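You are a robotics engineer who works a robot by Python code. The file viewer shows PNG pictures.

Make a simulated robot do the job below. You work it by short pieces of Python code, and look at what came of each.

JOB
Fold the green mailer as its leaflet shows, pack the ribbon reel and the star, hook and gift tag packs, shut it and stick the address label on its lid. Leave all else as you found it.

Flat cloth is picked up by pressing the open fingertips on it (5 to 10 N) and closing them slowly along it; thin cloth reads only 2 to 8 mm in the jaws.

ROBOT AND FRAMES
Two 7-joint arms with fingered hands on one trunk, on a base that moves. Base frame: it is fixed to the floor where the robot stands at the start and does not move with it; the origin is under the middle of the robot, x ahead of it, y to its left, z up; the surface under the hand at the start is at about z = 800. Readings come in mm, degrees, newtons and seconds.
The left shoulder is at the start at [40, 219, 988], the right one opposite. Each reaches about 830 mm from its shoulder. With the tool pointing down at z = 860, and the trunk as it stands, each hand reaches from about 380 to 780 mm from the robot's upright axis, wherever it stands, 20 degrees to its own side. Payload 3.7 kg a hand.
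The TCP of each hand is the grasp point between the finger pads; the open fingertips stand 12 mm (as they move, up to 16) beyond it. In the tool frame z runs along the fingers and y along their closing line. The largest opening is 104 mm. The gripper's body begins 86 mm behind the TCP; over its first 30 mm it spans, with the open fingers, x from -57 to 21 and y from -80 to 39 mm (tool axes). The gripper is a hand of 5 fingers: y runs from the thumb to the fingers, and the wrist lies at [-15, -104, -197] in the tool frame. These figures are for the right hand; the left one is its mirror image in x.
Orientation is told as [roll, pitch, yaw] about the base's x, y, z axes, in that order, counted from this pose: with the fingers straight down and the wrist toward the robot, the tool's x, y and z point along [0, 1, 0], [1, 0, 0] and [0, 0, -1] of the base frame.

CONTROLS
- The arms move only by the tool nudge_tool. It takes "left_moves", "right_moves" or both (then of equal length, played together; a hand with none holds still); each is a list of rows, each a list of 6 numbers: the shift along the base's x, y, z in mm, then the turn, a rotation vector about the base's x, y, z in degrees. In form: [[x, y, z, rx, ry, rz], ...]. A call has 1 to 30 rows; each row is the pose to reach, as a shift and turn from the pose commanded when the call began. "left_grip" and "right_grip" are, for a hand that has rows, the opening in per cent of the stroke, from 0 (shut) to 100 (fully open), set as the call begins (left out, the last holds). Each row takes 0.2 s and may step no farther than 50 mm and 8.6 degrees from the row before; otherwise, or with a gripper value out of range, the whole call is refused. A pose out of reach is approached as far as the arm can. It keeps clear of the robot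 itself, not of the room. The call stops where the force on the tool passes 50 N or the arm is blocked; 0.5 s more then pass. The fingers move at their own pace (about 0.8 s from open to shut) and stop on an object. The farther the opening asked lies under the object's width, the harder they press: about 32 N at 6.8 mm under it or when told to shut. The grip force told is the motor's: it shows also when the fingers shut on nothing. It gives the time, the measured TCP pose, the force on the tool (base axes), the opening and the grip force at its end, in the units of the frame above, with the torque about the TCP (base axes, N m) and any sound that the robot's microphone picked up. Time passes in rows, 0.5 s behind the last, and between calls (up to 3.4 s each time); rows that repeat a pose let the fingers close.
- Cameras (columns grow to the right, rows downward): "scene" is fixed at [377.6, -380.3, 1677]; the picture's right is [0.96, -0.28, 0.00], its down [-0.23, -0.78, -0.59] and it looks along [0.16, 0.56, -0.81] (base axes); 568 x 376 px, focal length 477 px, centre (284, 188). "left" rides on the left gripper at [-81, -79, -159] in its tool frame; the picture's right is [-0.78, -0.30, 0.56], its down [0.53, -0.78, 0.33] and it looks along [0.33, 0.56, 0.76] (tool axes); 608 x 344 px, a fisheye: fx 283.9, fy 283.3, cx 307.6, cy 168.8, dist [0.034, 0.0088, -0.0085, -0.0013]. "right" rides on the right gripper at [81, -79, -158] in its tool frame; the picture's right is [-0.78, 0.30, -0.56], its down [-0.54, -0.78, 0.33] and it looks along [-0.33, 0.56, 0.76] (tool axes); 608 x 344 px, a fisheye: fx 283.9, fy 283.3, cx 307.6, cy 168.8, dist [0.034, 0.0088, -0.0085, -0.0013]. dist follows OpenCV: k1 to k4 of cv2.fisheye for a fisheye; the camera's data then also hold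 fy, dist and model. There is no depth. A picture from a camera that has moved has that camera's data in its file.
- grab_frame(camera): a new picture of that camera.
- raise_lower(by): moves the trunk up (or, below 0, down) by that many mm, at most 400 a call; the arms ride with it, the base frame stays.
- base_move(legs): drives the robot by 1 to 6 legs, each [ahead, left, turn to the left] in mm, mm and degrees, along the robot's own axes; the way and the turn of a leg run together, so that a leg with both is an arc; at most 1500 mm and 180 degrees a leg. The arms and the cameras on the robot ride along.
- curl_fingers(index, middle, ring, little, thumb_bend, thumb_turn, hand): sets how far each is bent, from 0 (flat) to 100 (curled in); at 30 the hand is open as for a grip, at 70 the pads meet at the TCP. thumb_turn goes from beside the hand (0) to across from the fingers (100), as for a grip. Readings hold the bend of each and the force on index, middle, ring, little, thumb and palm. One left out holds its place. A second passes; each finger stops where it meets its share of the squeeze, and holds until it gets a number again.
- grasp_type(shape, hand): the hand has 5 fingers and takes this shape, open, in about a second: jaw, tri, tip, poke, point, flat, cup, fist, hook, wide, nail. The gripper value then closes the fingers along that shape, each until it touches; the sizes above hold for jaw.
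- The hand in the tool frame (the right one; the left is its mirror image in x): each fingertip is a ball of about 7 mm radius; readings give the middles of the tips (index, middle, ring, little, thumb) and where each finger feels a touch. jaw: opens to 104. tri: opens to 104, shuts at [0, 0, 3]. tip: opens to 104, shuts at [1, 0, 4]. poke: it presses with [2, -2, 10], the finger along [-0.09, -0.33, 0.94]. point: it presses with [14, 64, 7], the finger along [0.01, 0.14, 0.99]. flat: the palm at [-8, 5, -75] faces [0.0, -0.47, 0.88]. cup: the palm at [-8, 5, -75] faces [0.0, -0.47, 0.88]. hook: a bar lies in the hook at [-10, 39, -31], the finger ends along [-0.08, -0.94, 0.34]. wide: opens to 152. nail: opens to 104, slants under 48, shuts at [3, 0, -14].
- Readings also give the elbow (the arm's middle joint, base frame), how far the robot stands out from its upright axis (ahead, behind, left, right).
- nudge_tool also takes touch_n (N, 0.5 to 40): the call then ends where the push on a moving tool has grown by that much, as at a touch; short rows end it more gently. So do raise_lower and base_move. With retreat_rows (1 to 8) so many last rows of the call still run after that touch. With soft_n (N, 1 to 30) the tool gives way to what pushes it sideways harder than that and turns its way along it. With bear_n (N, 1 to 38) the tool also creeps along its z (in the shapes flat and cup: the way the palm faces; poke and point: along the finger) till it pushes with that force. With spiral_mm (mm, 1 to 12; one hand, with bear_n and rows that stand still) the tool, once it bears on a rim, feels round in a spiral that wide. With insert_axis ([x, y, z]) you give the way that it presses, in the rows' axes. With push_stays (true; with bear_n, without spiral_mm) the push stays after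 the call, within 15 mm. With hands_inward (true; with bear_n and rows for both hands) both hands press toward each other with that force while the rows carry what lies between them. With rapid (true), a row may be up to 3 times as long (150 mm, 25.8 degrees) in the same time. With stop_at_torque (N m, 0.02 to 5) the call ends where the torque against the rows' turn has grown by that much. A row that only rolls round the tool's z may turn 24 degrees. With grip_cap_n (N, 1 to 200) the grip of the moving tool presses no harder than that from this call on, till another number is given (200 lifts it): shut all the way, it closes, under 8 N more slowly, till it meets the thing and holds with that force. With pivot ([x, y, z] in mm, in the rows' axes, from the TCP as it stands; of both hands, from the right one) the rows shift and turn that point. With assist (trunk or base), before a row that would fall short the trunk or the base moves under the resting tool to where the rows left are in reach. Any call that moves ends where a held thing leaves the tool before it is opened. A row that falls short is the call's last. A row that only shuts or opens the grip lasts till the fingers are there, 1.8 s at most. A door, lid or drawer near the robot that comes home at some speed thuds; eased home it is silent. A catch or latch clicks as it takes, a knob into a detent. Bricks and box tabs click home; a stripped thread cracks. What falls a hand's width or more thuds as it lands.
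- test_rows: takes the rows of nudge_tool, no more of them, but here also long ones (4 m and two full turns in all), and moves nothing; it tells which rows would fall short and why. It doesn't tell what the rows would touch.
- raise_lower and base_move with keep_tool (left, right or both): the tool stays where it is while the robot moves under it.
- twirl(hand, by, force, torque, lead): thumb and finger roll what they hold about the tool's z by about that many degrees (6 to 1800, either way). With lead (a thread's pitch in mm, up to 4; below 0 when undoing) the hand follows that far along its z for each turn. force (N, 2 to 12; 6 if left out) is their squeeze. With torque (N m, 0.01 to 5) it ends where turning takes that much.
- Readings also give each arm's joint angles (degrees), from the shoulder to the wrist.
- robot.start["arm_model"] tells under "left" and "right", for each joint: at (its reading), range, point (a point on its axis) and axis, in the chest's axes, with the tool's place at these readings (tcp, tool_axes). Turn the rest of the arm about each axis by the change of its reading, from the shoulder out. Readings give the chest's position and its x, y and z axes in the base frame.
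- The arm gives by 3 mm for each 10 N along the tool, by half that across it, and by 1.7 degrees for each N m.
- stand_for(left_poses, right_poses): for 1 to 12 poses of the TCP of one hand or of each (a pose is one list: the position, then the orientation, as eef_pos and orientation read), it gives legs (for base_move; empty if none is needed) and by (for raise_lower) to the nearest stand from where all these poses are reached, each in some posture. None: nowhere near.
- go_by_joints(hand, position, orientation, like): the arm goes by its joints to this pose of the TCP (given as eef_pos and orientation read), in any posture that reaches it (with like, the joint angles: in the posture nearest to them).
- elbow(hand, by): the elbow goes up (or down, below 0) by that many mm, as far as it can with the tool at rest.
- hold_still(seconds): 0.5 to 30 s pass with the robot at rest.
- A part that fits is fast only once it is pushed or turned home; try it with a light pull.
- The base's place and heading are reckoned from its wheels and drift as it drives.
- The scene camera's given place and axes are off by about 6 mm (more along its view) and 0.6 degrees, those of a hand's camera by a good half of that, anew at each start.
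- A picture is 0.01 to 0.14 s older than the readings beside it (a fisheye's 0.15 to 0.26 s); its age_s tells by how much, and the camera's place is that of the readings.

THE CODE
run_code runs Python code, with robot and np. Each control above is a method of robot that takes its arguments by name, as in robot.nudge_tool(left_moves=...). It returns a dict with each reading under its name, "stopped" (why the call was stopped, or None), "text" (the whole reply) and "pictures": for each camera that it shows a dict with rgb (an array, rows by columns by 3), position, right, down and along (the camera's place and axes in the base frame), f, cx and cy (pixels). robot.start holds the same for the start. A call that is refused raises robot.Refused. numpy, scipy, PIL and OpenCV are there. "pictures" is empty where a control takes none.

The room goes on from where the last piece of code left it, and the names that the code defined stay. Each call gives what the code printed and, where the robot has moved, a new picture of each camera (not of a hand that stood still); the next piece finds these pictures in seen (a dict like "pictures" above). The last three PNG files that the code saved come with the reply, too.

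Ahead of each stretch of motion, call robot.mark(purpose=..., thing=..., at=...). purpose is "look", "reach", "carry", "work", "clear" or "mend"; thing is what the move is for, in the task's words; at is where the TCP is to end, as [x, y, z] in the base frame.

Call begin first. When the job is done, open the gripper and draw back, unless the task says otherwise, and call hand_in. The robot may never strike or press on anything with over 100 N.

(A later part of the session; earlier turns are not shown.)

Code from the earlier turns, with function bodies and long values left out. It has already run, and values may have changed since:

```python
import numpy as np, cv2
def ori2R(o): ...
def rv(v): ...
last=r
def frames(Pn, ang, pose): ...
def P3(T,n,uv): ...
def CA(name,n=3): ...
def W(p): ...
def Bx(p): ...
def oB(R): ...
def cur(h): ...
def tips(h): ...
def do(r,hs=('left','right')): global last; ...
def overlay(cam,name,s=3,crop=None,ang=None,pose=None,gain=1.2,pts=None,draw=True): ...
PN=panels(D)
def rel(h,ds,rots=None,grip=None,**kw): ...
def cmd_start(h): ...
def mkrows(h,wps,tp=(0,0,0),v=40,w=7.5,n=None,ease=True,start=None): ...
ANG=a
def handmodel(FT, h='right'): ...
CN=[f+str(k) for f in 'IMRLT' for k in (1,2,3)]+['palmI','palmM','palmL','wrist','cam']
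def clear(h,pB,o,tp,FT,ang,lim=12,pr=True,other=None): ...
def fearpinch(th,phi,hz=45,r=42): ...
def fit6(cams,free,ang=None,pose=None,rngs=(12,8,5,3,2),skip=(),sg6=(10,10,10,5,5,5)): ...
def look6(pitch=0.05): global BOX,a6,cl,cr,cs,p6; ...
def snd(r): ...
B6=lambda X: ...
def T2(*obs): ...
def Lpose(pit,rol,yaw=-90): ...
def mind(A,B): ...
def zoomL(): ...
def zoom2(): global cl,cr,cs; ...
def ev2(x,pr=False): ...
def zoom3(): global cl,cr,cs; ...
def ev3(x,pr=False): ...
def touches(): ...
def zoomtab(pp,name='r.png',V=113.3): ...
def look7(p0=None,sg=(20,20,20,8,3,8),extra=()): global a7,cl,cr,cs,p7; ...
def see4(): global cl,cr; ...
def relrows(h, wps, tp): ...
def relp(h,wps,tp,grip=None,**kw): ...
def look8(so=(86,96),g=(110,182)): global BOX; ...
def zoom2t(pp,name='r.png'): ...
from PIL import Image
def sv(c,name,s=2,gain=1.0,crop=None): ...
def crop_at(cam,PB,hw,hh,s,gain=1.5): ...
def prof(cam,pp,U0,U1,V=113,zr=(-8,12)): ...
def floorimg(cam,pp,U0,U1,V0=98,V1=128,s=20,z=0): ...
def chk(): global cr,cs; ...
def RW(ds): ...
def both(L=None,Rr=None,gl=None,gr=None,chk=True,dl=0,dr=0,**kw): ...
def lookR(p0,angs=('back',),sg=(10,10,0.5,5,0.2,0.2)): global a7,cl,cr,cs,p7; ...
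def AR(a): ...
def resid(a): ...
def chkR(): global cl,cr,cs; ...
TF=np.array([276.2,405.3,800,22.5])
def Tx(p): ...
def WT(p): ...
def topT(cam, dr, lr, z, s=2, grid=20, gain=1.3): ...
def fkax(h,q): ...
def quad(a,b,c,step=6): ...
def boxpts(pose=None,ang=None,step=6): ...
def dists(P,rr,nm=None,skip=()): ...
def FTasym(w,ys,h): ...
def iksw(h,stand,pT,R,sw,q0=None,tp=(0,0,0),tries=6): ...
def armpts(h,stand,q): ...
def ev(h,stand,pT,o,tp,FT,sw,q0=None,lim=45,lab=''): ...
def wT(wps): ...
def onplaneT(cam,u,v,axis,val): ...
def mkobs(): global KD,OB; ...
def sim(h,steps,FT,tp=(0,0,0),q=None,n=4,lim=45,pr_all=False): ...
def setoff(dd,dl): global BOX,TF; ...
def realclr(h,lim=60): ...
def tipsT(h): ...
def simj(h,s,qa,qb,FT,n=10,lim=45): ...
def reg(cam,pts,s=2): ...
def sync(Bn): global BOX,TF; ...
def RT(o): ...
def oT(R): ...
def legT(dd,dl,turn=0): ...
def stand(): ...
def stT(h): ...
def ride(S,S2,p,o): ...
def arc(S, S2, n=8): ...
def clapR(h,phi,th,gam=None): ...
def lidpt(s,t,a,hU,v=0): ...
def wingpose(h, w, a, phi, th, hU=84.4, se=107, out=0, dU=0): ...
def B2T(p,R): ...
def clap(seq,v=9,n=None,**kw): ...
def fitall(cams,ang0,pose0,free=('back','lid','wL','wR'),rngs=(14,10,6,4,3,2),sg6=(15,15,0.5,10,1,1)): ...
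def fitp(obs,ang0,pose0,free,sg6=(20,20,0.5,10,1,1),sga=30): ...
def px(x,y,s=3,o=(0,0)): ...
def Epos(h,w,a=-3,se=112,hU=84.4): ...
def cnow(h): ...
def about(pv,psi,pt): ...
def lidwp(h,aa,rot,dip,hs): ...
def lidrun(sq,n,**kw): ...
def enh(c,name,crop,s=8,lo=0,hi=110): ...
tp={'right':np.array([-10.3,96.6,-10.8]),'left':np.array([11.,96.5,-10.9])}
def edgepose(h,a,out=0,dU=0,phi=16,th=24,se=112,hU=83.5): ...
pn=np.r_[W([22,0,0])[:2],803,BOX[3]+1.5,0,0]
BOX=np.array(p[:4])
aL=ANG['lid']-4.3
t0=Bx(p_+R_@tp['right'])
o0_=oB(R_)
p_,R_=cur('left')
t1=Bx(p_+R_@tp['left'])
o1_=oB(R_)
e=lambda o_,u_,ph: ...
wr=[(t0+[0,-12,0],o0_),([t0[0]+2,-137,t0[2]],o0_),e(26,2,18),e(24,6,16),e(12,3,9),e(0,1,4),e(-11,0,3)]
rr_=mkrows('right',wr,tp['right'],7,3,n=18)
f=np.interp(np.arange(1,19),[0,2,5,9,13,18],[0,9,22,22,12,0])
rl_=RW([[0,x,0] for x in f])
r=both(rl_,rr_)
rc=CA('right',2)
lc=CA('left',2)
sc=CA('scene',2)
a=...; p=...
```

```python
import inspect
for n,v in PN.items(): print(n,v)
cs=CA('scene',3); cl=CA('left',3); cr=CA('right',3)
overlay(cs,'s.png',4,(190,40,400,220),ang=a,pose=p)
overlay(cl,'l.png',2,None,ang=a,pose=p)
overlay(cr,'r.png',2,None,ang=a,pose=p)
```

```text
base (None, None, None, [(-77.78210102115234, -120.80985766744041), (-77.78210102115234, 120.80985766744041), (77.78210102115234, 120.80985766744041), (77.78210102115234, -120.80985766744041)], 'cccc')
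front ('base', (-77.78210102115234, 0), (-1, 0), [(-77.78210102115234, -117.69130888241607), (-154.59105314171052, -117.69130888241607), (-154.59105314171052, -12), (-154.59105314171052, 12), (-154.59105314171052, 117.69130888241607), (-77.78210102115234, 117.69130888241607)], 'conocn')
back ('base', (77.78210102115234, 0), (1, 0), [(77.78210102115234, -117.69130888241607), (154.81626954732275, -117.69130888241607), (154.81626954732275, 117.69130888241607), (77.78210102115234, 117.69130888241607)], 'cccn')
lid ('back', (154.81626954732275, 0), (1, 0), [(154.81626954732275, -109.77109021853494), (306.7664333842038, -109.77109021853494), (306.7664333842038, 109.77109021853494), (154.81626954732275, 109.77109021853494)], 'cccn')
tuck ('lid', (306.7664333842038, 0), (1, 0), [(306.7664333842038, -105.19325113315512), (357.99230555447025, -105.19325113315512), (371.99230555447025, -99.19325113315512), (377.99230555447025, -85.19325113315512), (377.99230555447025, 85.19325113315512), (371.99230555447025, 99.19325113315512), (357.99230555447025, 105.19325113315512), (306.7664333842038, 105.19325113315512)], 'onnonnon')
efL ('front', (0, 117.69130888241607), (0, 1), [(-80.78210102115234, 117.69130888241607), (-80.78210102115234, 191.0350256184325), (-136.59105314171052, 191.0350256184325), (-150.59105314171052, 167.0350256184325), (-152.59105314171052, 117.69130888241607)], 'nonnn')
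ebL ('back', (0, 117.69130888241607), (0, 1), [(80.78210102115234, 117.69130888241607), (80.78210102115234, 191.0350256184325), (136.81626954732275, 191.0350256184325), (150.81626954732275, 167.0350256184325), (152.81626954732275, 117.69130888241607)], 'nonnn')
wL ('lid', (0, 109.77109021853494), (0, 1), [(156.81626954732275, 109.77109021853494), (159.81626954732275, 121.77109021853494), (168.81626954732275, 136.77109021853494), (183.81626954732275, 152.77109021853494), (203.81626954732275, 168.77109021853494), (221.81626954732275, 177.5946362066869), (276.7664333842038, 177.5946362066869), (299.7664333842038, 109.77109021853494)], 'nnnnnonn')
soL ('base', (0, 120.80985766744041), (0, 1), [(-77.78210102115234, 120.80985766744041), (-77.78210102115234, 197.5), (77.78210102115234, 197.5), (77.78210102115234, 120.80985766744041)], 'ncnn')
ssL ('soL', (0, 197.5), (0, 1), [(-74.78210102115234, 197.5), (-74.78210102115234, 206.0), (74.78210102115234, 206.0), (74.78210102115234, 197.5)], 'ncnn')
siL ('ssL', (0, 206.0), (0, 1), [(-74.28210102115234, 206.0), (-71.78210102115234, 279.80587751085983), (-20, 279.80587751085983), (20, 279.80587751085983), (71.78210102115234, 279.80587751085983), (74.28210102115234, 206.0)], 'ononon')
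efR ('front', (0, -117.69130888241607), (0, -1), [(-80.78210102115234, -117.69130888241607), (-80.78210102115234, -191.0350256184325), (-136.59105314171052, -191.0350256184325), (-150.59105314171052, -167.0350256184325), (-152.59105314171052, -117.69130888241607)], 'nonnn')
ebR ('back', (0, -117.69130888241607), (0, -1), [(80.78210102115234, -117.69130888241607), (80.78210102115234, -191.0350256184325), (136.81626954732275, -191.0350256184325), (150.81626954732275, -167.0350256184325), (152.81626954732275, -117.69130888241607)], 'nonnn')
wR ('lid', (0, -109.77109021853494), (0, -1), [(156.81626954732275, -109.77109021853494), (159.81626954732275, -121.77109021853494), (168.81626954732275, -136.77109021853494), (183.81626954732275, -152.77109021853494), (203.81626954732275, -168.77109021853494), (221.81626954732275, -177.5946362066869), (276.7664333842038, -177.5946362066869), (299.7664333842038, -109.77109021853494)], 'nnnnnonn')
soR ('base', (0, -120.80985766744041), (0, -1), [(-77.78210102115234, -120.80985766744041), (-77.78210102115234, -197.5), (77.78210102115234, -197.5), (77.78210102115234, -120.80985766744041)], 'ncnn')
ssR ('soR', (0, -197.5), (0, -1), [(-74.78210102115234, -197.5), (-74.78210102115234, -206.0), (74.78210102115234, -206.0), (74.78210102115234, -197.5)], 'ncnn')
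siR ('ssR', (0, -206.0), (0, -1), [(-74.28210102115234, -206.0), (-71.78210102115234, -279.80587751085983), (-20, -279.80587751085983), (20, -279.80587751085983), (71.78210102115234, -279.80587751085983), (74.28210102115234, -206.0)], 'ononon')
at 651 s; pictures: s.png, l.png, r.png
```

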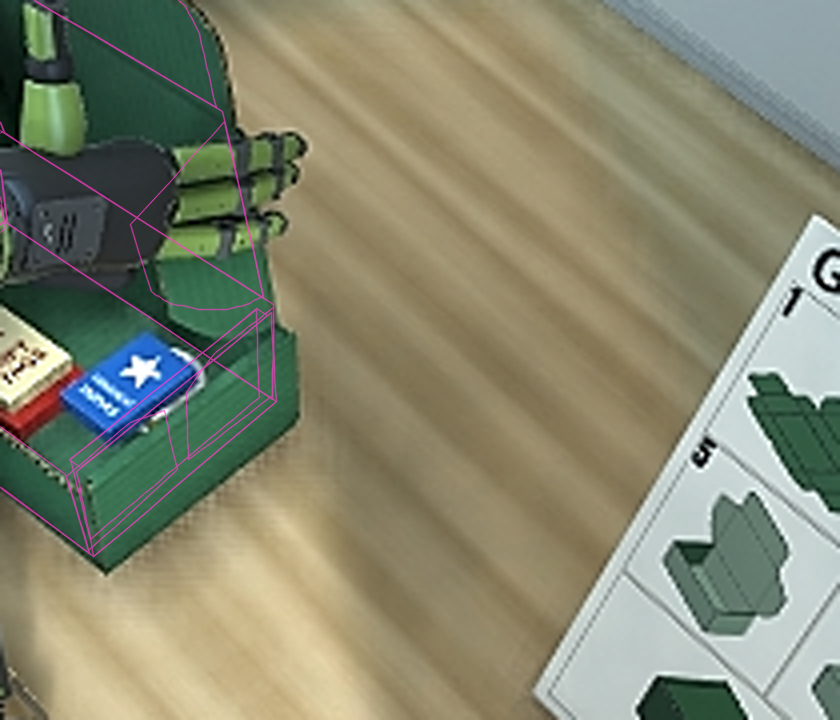

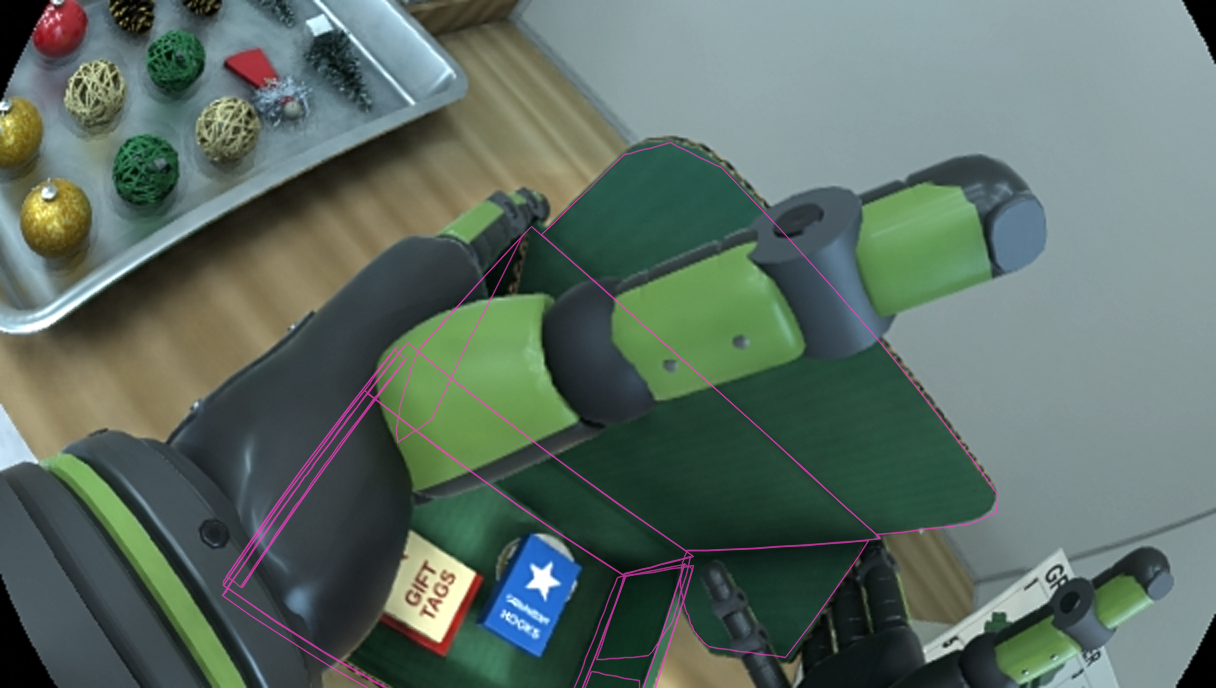

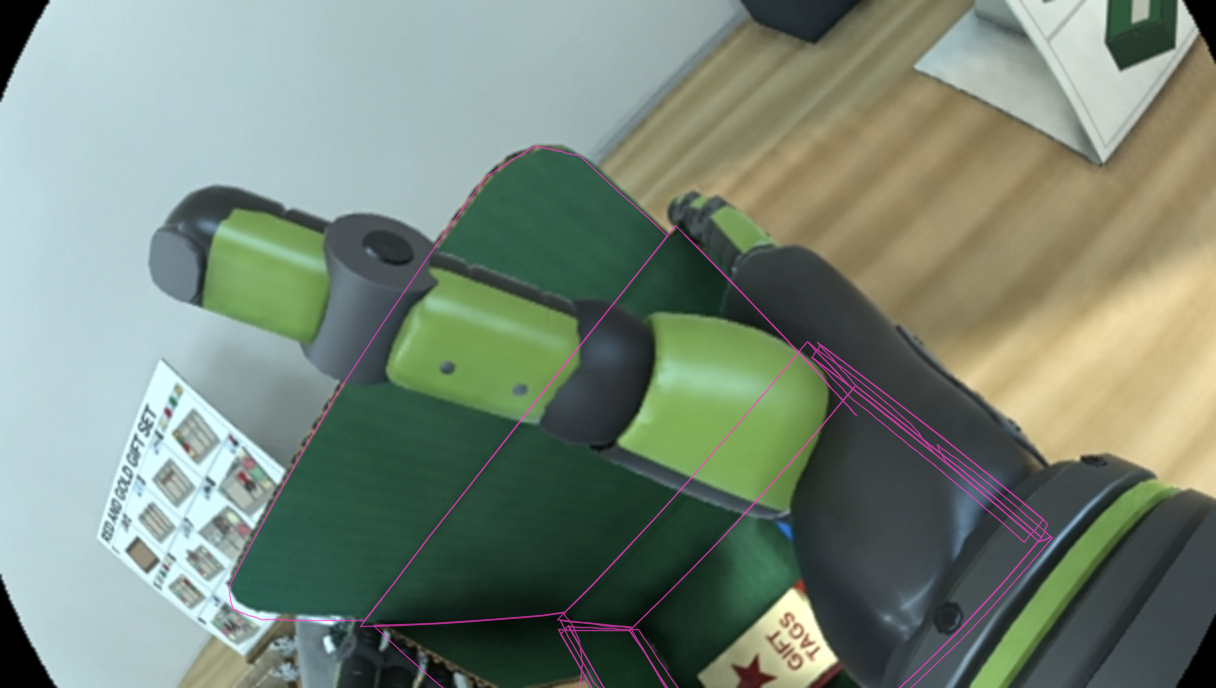

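```python
BOX=np.array(p[:4]); ANG=dict(a)
r=last
for h in ('left','right'):
    print(h,'tips',tips(h).round(0).tolist()); print(last[h+'_touch'], last.get(h+'_finger_forces'))
print([k for k in last])
touches()
T=frames(PN,ANG,BOX)
for n in ('wR','wL','lid'):
    print(n,Bx(P3(T,n,PN[n][3])).round(0).tolist())
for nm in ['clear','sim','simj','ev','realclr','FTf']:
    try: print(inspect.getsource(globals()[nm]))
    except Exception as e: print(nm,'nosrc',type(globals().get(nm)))
```

```text
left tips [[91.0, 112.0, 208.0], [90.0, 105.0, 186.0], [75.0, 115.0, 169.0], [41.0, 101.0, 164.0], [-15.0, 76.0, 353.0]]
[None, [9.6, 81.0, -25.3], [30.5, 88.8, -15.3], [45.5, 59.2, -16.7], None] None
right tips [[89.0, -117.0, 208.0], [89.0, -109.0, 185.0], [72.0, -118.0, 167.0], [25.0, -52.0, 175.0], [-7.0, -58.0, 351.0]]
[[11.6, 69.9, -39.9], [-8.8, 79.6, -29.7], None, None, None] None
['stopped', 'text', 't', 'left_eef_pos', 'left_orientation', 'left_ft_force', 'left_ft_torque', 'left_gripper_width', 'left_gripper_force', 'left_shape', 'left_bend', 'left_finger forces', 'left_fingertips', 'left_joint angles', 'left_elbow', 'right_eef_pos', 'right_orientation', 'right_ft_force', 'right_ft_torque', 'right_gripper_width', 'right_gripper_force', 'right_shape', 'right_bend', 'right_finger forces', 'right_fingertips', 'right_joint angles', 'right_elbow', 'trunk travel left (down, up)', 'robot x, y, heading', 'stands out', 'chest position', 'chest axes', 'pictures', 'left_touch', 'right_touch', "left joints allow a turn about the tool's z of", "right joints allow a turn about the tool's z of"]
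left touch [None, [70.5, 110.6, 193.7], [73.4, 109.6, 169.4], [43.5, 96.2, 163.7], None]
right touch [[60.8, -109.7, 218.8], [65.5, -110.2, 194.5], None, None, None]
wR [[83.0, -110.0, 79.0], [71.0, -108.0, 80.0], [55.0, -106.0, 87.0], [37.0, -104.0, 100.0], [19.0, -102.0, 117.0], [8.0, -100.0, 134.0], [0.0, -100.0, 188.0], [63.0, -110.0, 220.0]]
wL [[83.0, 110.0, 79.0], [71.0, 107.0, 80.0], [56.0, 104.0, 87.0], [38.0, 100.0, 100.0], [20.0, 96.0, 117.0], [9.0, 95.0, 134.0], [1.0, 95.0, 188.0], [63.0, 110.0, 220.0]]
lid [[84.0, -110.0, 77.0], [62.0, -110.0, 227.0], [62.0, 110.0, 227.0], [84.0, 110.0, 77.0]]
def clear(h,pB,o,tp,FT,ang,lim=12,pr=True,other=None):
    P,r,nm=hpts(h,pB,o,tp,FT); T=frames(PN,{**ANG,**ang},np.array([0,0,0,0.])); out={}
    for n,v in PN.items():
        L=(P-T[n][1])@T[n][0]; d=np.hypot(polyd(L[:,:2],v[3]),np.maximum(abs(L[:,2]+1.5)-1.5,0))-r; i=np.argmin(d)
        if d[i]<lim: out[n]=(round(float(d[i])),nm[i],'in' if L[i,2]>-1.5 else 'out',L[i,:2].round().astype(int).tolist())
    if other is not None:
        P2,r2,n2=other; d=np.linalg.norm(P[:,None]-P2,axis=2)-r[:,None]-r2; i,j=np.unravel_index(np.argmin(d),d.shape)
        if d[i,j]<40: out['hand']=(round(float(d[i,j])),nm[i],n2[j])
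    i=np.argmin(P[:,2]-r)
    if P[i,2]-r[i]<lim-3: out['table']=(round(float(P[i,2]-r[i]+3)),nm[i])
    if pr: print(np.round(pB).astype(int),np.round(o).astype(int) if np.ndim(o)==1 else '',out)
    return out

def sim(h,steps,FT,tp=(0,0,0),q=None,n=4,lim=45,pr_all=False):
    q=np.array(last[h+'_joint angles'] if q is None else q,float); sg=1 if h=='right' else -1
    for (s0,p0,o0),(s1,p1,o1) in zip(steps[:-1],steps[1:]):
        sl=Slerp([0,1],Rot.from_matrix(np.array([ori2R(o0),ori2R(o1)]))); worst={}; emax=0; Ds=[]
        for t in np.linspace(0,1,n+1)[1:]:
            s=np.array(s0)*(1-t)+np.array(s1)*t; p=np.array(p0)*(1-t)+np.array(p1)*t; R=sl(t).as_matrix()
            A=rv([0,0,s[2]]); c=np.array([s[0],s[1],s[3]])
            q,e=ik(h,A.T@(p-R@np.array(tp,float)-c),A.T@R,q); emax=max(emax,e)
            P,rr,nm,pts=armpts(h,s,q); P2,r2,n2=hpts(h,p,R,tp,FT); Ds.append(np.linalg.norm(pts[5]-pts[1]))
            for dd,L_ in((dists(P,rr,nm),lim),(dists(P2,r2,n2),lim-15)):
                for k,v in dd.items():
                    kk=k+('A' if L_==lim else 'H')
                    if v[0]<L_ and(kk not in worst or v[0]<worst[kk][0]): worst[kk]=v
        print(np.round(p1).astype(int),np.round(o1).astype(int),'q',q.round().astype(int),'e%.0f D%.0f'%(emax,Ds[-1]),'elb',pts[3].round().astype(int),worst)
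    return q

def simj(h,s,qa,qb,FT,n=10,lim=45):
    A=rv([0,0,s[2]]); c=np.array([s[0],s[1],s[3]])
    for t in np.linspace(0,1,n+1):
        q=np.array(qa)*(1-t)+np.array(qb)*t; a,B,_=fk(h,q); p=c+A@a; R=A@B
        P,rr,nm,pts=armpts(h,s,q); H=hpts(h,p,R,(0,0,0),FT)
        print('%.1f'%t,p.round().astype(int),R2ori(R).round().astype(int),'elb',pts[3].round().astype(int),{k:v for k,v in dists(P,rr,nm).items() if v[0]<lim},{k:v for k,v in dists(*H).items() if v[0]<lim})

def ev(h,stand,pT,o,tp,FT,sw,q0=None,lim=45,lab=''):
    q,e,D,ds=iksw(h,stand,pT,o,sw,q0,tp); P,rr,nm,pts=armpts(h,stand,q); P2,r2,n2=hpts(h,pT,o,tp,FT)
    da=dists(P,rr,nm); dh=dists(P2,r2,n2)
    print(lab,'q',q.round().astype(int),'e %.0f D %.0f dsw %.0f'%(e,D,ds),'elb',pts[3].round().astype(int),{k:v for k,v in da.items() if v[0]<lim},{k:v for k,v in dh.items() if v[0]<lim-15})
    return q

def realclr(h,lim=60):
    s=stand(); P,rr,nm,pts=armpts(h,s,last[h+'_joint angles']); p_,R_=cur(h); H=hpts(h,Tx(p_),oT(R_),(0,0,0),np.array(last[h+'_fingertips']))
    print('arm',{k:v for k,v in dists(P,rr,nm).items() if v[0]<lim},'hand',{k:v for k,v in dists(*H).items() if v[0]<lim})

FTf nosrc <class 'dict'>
at 651 s; pictures: none, as the robot has not moved
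```

```python
print(last['left_finger forces'],last['right_finger forces'],last['left_ft_force'],last['right_ft_force'])
sv(cl,'l.png',5,1.6,(300,240,480,344)); sv(cr,'r.png',5,1.6,(130,260,330,344)); sv(cs,'s.png',4,1.3,(70,0,300,200))
for h in ('left','right'):
    p_,R_=cur(h); FT=np.array(last[h+'_fingertips'])
    clear(h,Bx(p_),oB(R_),(0,0,0),FT,{})
```

```text
[0.1, 2.7, 2.4, 2.0, 0.0, 0.0] [2.0, 5.6, 0.1, 0.1, 0.0, 0.0] [-4.6, 7.3, -0.4] [3.6, -6.6, 1.8]
[ 22  43 215] [-70  15  35] {'lid': (-7, 'M2', 'in', [275, 111]), 'wL': (-8, 'M2', 'out', [277, 112])}
[ 36 -32 214] [ 71  15 -48] {'lid': (-7, 'M3', 'out', [272, -110]), 'tuck': (11, 'I2', 'in', [301, -123]), 'wR': (-8, 'M2', 'out', [283, -126])}
at 651 s; pictures: l.png, r.png, s.png
```

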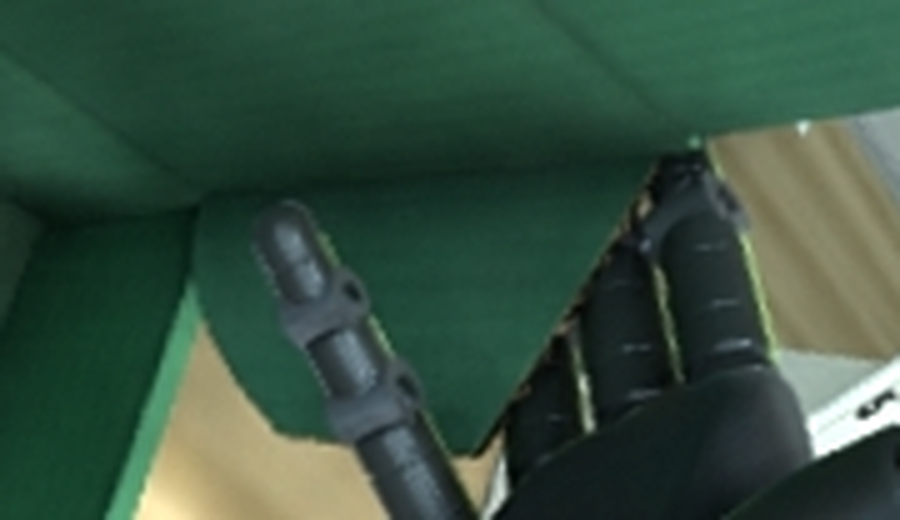

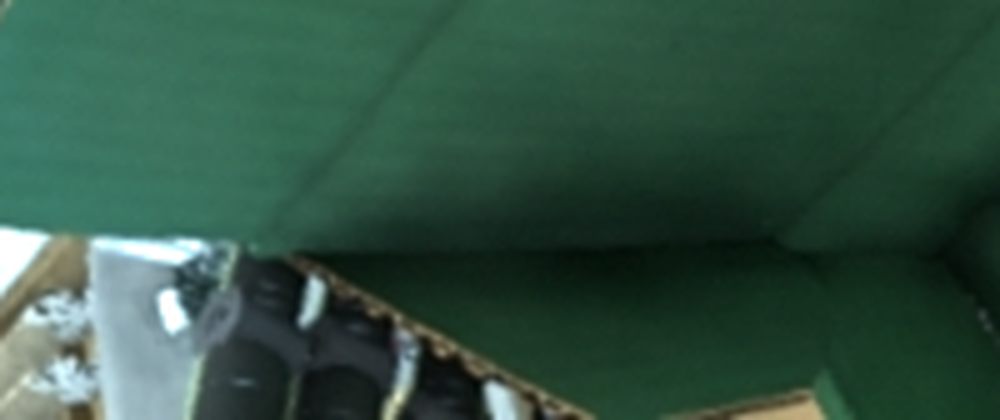

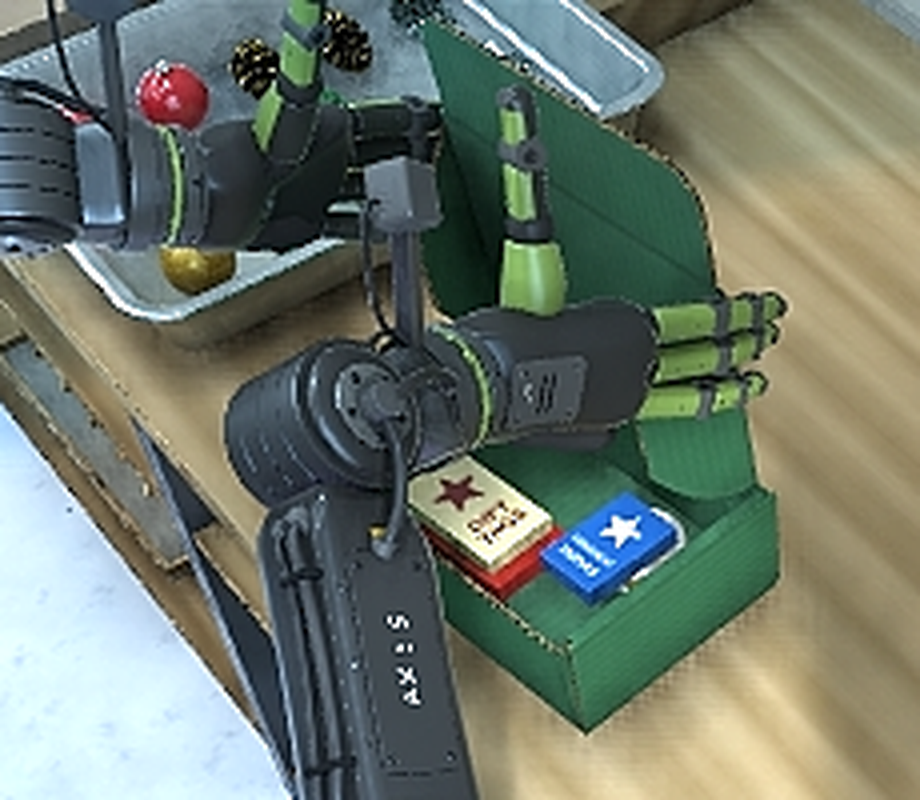

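```python
o=(70,0)
obs=[(cs,'base',(-77.8,-120.8),px(587,733,4,o)),(cs,'base',(77.8,-120.8),px(779,577,4,o)),(cs,'soR',(77.8,-197.5),px(777,496,4,o)),(cs,'soR',(-77.8,-197.5),px(575,655,4,o))]
a2,p2=fitp(obs,ANG,np.r_[BOX,0,0],[],sg6=(30,30,5,10,1,1))
a2,p2=fitall([cs],a2,p2,free=('back','lid','wR'),rngs=(4,3,2),sg6=(10,10,5,5,1,1))
ims=[overlay(cs,None,7,(205,85,280,150),ang={**a2,'wR':w},pose=p2,gain=1.5) for w in (85,98,110)]+[overlay(cs,None,7,(205,85,280,150),ang=a2,pose=p2,gain=1.5,draw=False)]
Image.fromarray(np.vstack([np.hstack(ims[:2]),np.hstack(ims[2:])])).save('s.png')
```

```text
dpose [  1.7 -18.5  -0.1] -2.06 tilt [-0.3  0.5] {} res [ 0.6  0.4  0.   1.1 -0.4 -0.4 -0.2 -1. ]
n [57] med 0.19 [424.3 397.5 818.9  29.4   0.5  -2.8] {'back': 101.5, 'lid': -7.6, 'wR': 98.0}
dpose [ -6.2 -41.4  15.9] -3.82 tilt [ 0.5 -2.8]
at 651 s; pictures: s.png
```

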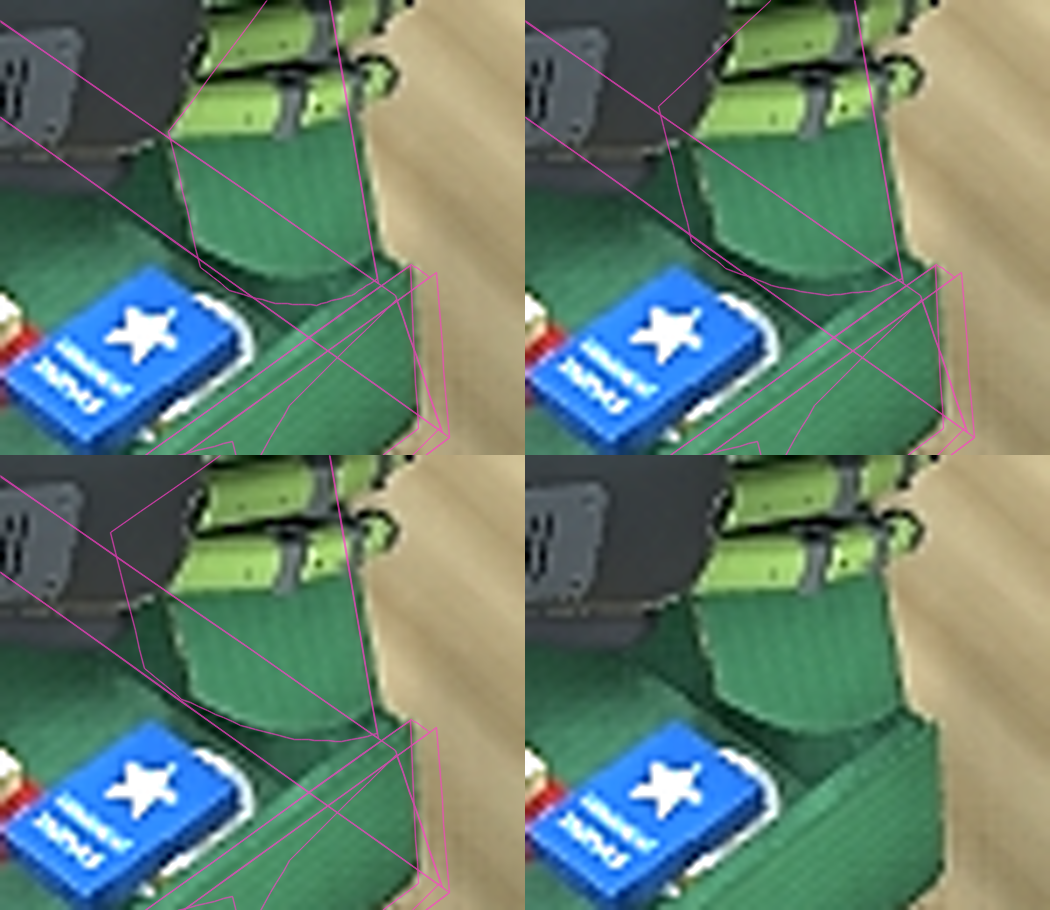

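```python
o2=(205,85)
obs2=obs+[(cs,'wR',(221.8,-177.6),px(190,238,7,o2)),(cs,'wR',(156.8,-109.8),px(380,251,7,o2))]
a2,p2=fitp(obs2,ANG,np.r_[BOX,0,0],['wR'],sg6=(30,30,5,10,1,1))
ims=[overlay(cs,None,7,(205,85,280,150),ang={**a2,'wR':w},pose=p2,gain=1.5) for w in (80,90,100)]+[overlay(cs,None,7,(205,85,280,150),ang=a2,pose=p2,gain=1.5,draw=False)]
Image.fromarray(np.vstack([np.hstack(ims[:2]),np.hstack(ims[2:])])).save('s.png')
ims=[overlay(cl,None,4,(320,255,460,344),ang={**ANG,'wR':w},pose=BOX,gain=1.8) for w in (80,90,100)]+[overlay(cl,None,4,(320,255,460,344),gain=1.8,draw=False)]
Image.fromarray(np.vstack([np.hstack(ims[:2]),np.hstack(ims[2:])])).save('l.png')
print(Bx(cl['position']))
```

```text
dpose [ -0.1 -17.9  -1.5] -1.64 tilt [-0.5  0.4] {'wR': 98.6} res [ 0.4  1.  -0.6  1.4 -1.2 -0.1 -0.6 -0.3  0.5 -0.5  2.  -1.2]
[-83.  115.9 362.7]
at 651 s; pictures: s.png, l.png
```

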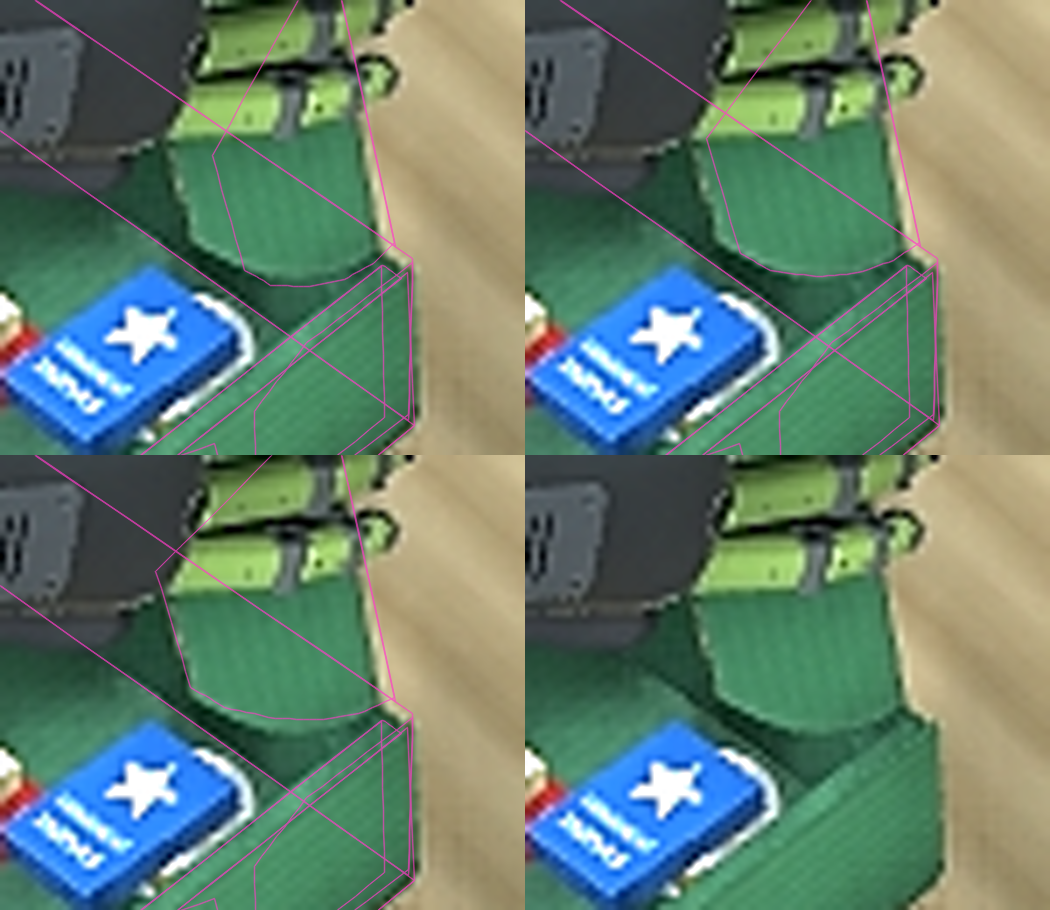

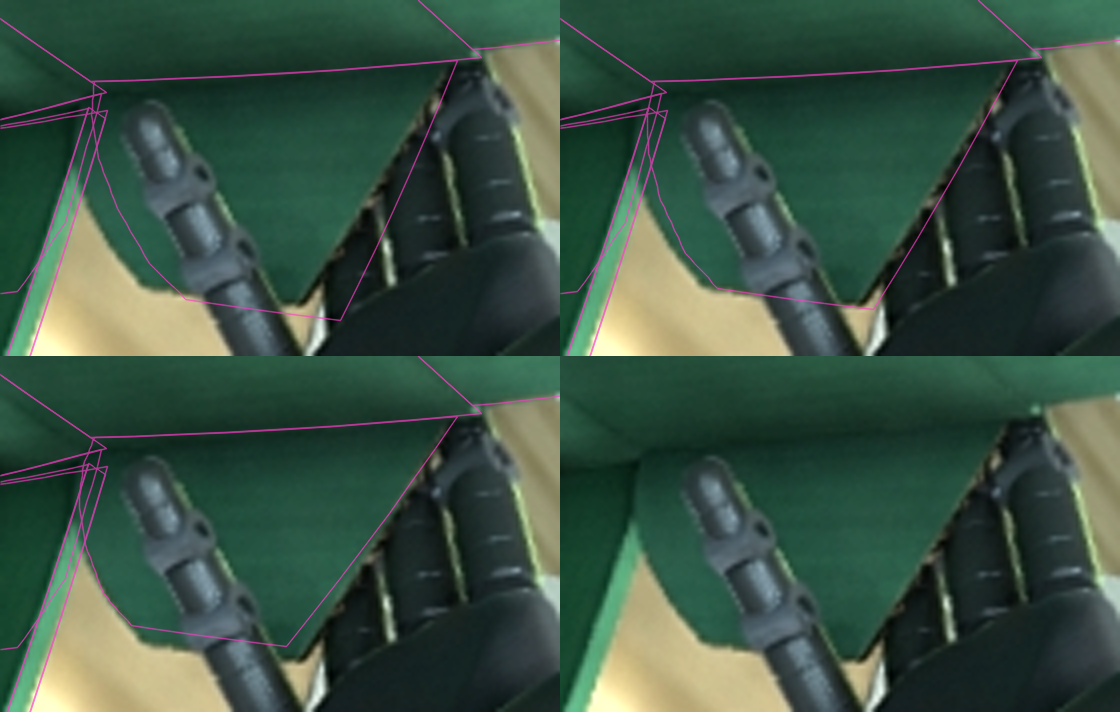

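```python
ANG['wR']=96; ANG['wL']=108
cpt={h:np.array(last[h+'_touch'][1]) for h in('left','right')}
c0={h:cnow(h) for h in cpt}; R0={h:ori2R(oB(cur(h)[1])) for h in cpt}; H0=np.array([83.5,0,76.5])
# commanded (unloaded) contact points keep the squeeze
for h in cpt:
    p_,R_=cmd_start(h); c0[h]=Bx(p_+R_@cpt[h])
a0=8.0
print(c0)
for h in cpt:
    FT=np.array(last[h+'_fingertips'])
    for aa,rot in((20,6),(34,12),(45,16),(55,20)):
        w=lidwp(h,aa,rot,2,0); clear(h,w[0],w[1],cpt[h],FT,{'lid':aa+4.3})
sq=[(14,3,3,3,0),(22,6,7,3,0),(34,12,14,2.5,0)]
w=lidwp('right',34,12,2.5,0); robot.mark(purpose='work',thing='mailer lid',at=W(w[0]-ori2R(w[1])@cpt['right']).round().tolist())
r=lidrun(sq,12); touches(); snd(r)
cl=CA('left',3); cr=CA('right',3); cs=CA('scene',3)
a,p=fitall([cl,cr],{**ANG,'lid':38,'wL':100},np.r_[BOX,0,0])
overlay(cl,'l.png',2,None,ang=a,pose=p); overlay(cr,'r.png',2,None,ang=a,pose=p); sv(cs,'s.png',4,1.3,(70,0,300,200))
```

```text
{'left': array([ 71.3, 107.9, 193.2]), 'right': array([  66.6, -108. ,  193.7])}
[ 47 108 186] [-74  10  35] {'lid': (-8, 'M2', 'in', [273, 108]), 'tuck': (11, 'I2', 'out', [299, 123]), 'wL': (-8, 'M2', 'out', [278, 115])}
[ 21 108 174] [-77   5  34] {'lid': (-8, 'M2', 'in', [273, 108]), 'tuck': (11, 'I2', 'out', [302, 124]), 'wL': (-8, 'M2', 'out', [280, 115])}
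[  4 108 160] [-80   1  34] {'lid': (-8, 'M2', 'in', [274, 108]), 'tuck': (11, 'I1', 'in', [314, 125]), 'wL': (-8, 'M2', 'out', [281, 114])}
[-10 108 145] [-82  -2  34] {'lid': (-8, 'M2', 'in', [274, 108]), 'tuck': (10, 'M1', 'in', [297, 115]), 'wL': (-8, 'M2', 'out', [282, 113])}
[  43 -108  186] [ 76  11 -47] {'lid': (-7, 'M3', 'out', [268, -108]), 'tuck': (10, 'I2', 'in', [301, -121]), 'wR': (-9, 'M1', 'in', [287, -132])}
[  17 -108  172] [ 80   7 -46] {'lid': (-7, 'M3', 'in', [268, -108]), 'tuck': (9, 'I2', 'in', [301, -121]), 'wR': (-9, 'M1', 'in', [290, -131])}
[  -1 -108  158] [ 83   4 -46] {'lid': (-7, 'M3', 'in', [268, -108]), 'tuck': (7, 'I1', 'in', [313, -118]), 'wR': (-9, 'M1', 'in', [293, -128])}
[ -14 -108  142] [ 86   1 -46] {'lid': (-7, 'M3', 'out', [265, -108]), 'tuck': (4, 'I1', 'in', [320, -116]), 'wR': (-9, 'M1', 'in', [295, -126])}
t 653.8 stopped: None | chest z 1198.3 base [-28.9, 145.8, 25.1]
  left tcpB [-31.2  42.3 183.7] oB [-78.5   2.7  34.5] FB [-0.5  8.9  1.3] w 168.2 ff [0.7, 4.9, 1.3, 2.0, 0.0, 0.1] q [  7  39 -36 130 -23 -50 142] elb [-380.  385.  144.]
  right tcpB [-15.  -35.  187.1] oB [ 80.    6.6 -46.2] FB [-0.2 -8.8  0.6] w 166.6 ff [0.1, 3.3, 5.5, 0.0, 0.0, 0.2] q [ 24  16 -54 116 -27 -59 143] elb [-393. -320.  117.]
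  >> left_touch [[-10.8, 65.8, -42.3], [7.9, 79.0, -29.1], [33.7, 92.6, -15.8], [44.4, 60.1, -18.3], None]
  >> right_touch [None, [-8.3, 75.3, -28.9], [-31.8, 89.4, -15.3], None, None]
  >> left joints allow a turn about the tool's z of [50.0, -110.0]
  >> right joints allow a turn about the tool's z of [110.0, -320.0]
left touch [[1.4, 112.4, 199.6], [16.7, 111.8, 178.0], [31.2, 112.2, 149.5], [1.5, 97.3, 141.1], None]
right touch [None, [15.0, -109.4, 175.3], [29.4, -110.9, 148.4], None, None]
SOUND: [] []
n [11, 10] med 0.15 [405.8 437.5 800.7  32.6   1.7   0.5] {'back': 91.9, 'lid': 30.2, 'wL': 100.0, 'wR': 96.0}
dpose [ 0.3  2.2 -2.3] -0.63 tilt [1.7 0.5]
at 655 s; pictures: scene, right, left, l.png, r.png, s.png
```

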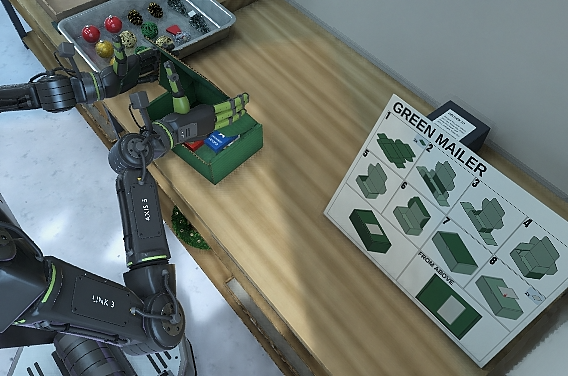

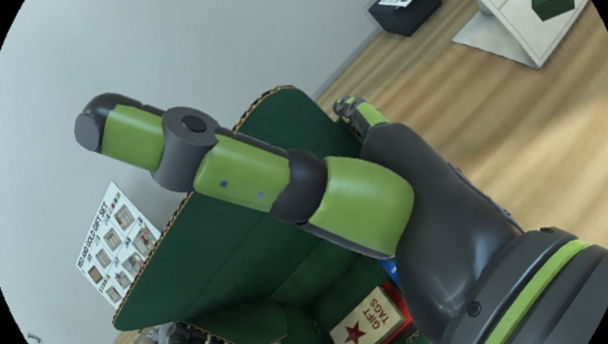

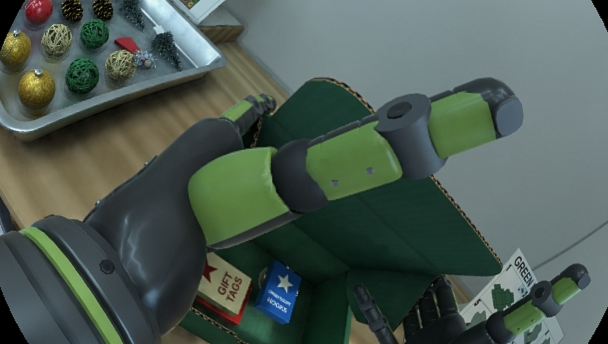

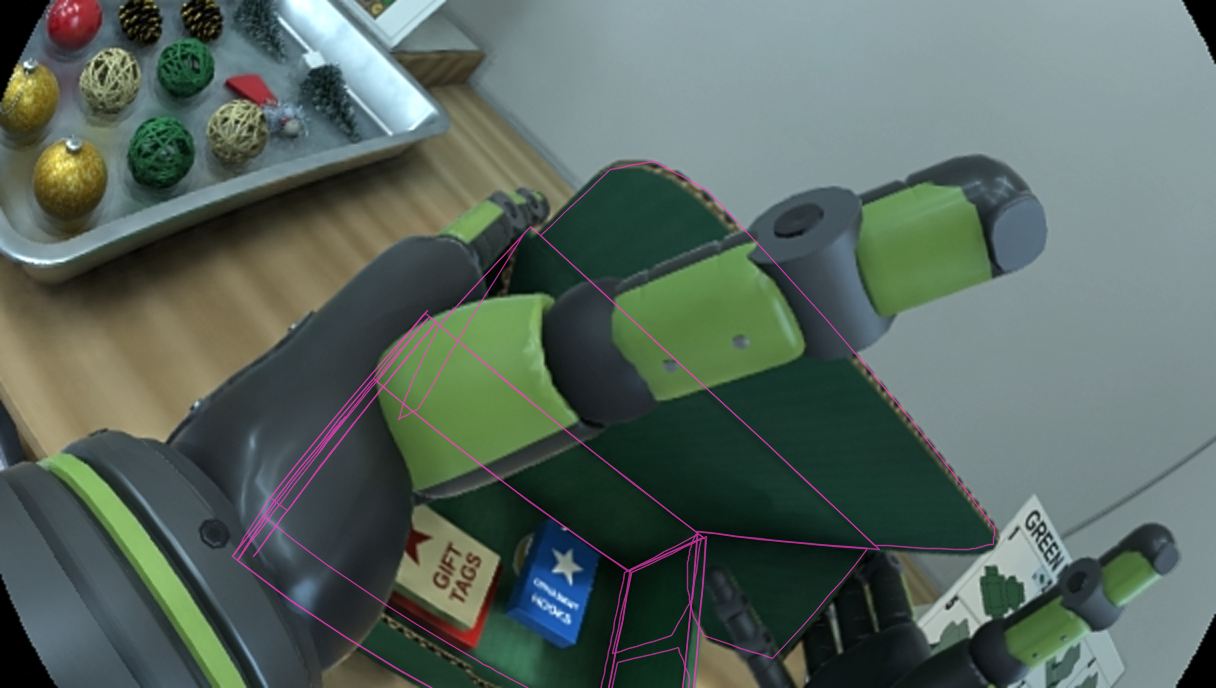

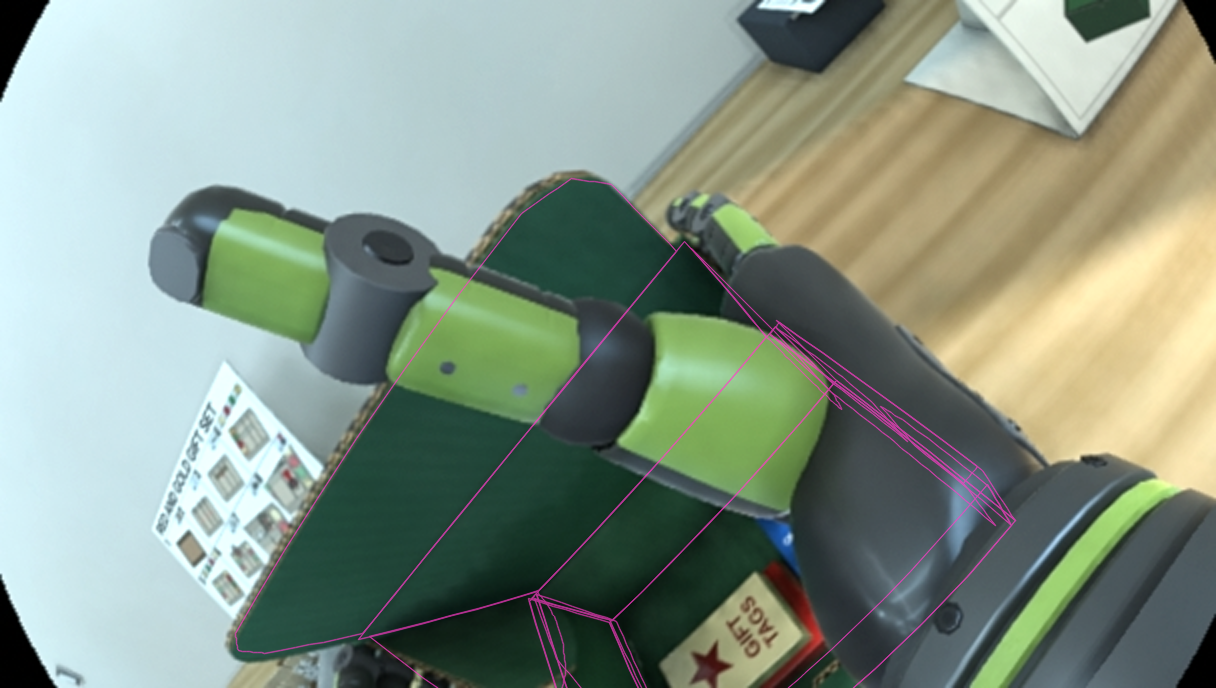

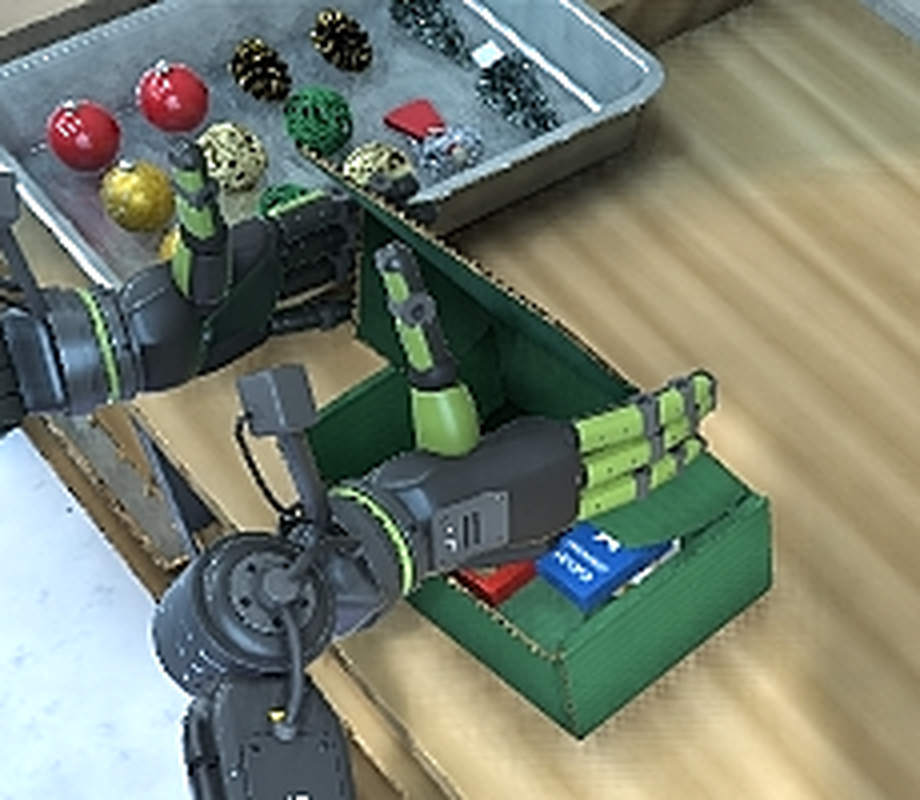

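```python
print([ (j['range']) for j in robot.start['arm_model']['right']['joints']] if 'joints' in robot.start['arm_model']['right'] else robot.start['arm_model']['right'])
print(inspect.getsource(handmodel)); print(CN)
for h in cpt:
    p_,R_=cur(h); FT=np.array(last[h+'_fingertips'])
    for (aa_,bb_,rr_),n_ in zip(handmodel(FT,h),CN):
        if n_[0] in 'IMRL': print(h,n_,Bx(p_+R_@aa_).round(),Bx(p_+R_@bb_).round(),rr_)
sv(cr,'r.png',6,2.2,(200,270,360,344)); sv(cl,'l.png',6,2.0,(290,250,450,344))
```

```text
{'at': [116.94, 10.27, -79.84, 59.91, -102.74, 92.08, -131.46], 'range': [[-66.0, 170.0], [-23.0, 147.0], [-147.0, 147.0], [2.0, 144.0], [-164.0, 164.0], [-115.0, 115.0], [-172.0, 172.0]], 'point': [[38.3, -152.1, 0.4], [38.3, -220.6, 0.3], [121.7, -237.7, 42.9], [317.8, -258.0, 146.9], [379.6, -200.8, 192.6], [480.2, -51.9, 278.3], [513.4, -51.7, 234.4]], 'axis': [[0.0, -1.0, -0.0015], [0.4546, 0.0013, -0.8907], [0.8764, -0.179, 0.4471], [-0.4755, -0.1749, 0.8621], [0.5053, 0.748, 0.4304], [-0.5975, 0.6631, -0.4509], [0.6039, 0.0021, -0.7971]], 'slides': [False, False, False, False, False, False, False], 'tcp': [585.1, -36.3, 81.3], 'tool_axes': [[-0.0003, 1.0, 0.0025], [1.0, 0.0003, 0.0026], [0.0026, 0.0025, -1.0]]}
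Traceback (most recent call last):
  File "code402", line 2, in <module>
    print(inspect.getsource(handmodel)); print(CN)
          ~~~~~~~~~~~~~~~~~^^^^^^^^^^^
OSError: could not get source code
at 655 s; pictures: none, as the robot has not moved
```

```python
print(CN)
def links(h,sel='IMRLT'):
    p_,R_=cur(h); FT=np.array(last[h+'_fingertips'])
    for (aa_,bb_,rr_),n_ in zip(handmodel(FT,h),CN):
        if n_[0] in sel: print(h,n_,Bx(p_+R_@aa_).round(),Bx(p_+R_@bb_).round(),rr_)
links('right'); links('left')
sv(cr,'r.png',6,2.2,(200,270,360,344)); sv(cl,'l.png',6,2.0,(290,250,450,344))
```

```text
['I1', 'I2', 'I3', 'M1', 'M2', 'M3', 'R1', 'R2', 'R3', 'L1', 'L2', 'L3', 'T1', 'T2', 'T3', 'palmI', 'palmM', 'palmL', 'wrist', 'cam']
right I1 [ -47. -111.  207.] [  -9. -126.  201.] 9
right I2 [  -9. -126.  201.] [  17. -125.  196.] 8
right I3 [  17. -125.  196.] [  36. -117.  192.] 7
right M1 [ -52. -114.  188.] [  -9. -112.  180.] 9
right M2 [  -9. -112.  180.] [  18. -111.  175.] 8
right M3 [  18. -111.  175.] [  43. -110.  171.] 7
right R1 [ -58. -114.  170.] [ -17. -114.  159.] 9
right R2 [ -17. -114.  159.] [   8. -114.  152.] 8
right R3 [   8. -114.  152.] [  29. -115.  147.] 7
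right L1 [ -69. -115.  155.] [-46. -88. 151.] 9
right L2 [-46. -88. 151.] [-32. -71. 149.] 8
right L3 [-32. -71. 149.] [-18. -55. 147.] 7
right T1 [-99. -77. 208.] [-96. -71. 259.] 15
right T2 [-96. -71. 259.] [-93. -67. 291.] 9
right T3 [-93. -67. 291.] [-86. -60. 313.] 7.5
left I1 [-48. 122. 208.] [ -7. 128. 203.] 9
left I2 [ -7. 128. 203.] [ 18. 122. 198.] 8
left I3 [ 18. 122. 198.] [ 36. 112. 195.] 7
left M1 [-52. 127. 189.] [ -9. 118. 182.] 9
left M2 [ -9. 118. 182.] [ 17. 112. 178.] 8
left M3 [ 17. 112. 178.] [ 41. 107. 175.] 7
left R1 [-57. 129. 170.] [-16. 124. 161.] 9
left R2 [-16. 124. 161.] [  9. 120. 155.] 8
left R3 [  9. 120. 155.] [ 29. 118. 150.] 7
left L1 [-67. 134. 155.] [-32. 125. 149.] 9
left L2 [-32. 125. 149.] [-14. 114. 144.] 8
left L3 [-14. 114. 144.] [  1. 101. 140.] 7
left T1 [-106.  100.  205.] [-107.   91.  256.] 15
left T2 [-107.   91.  256.] [-106.   84.  287.] 9
left T3 [-106.   84.  287.] [-102.   74.  309.] 7.5
at 655 s; pictures: r.png, l.png
```

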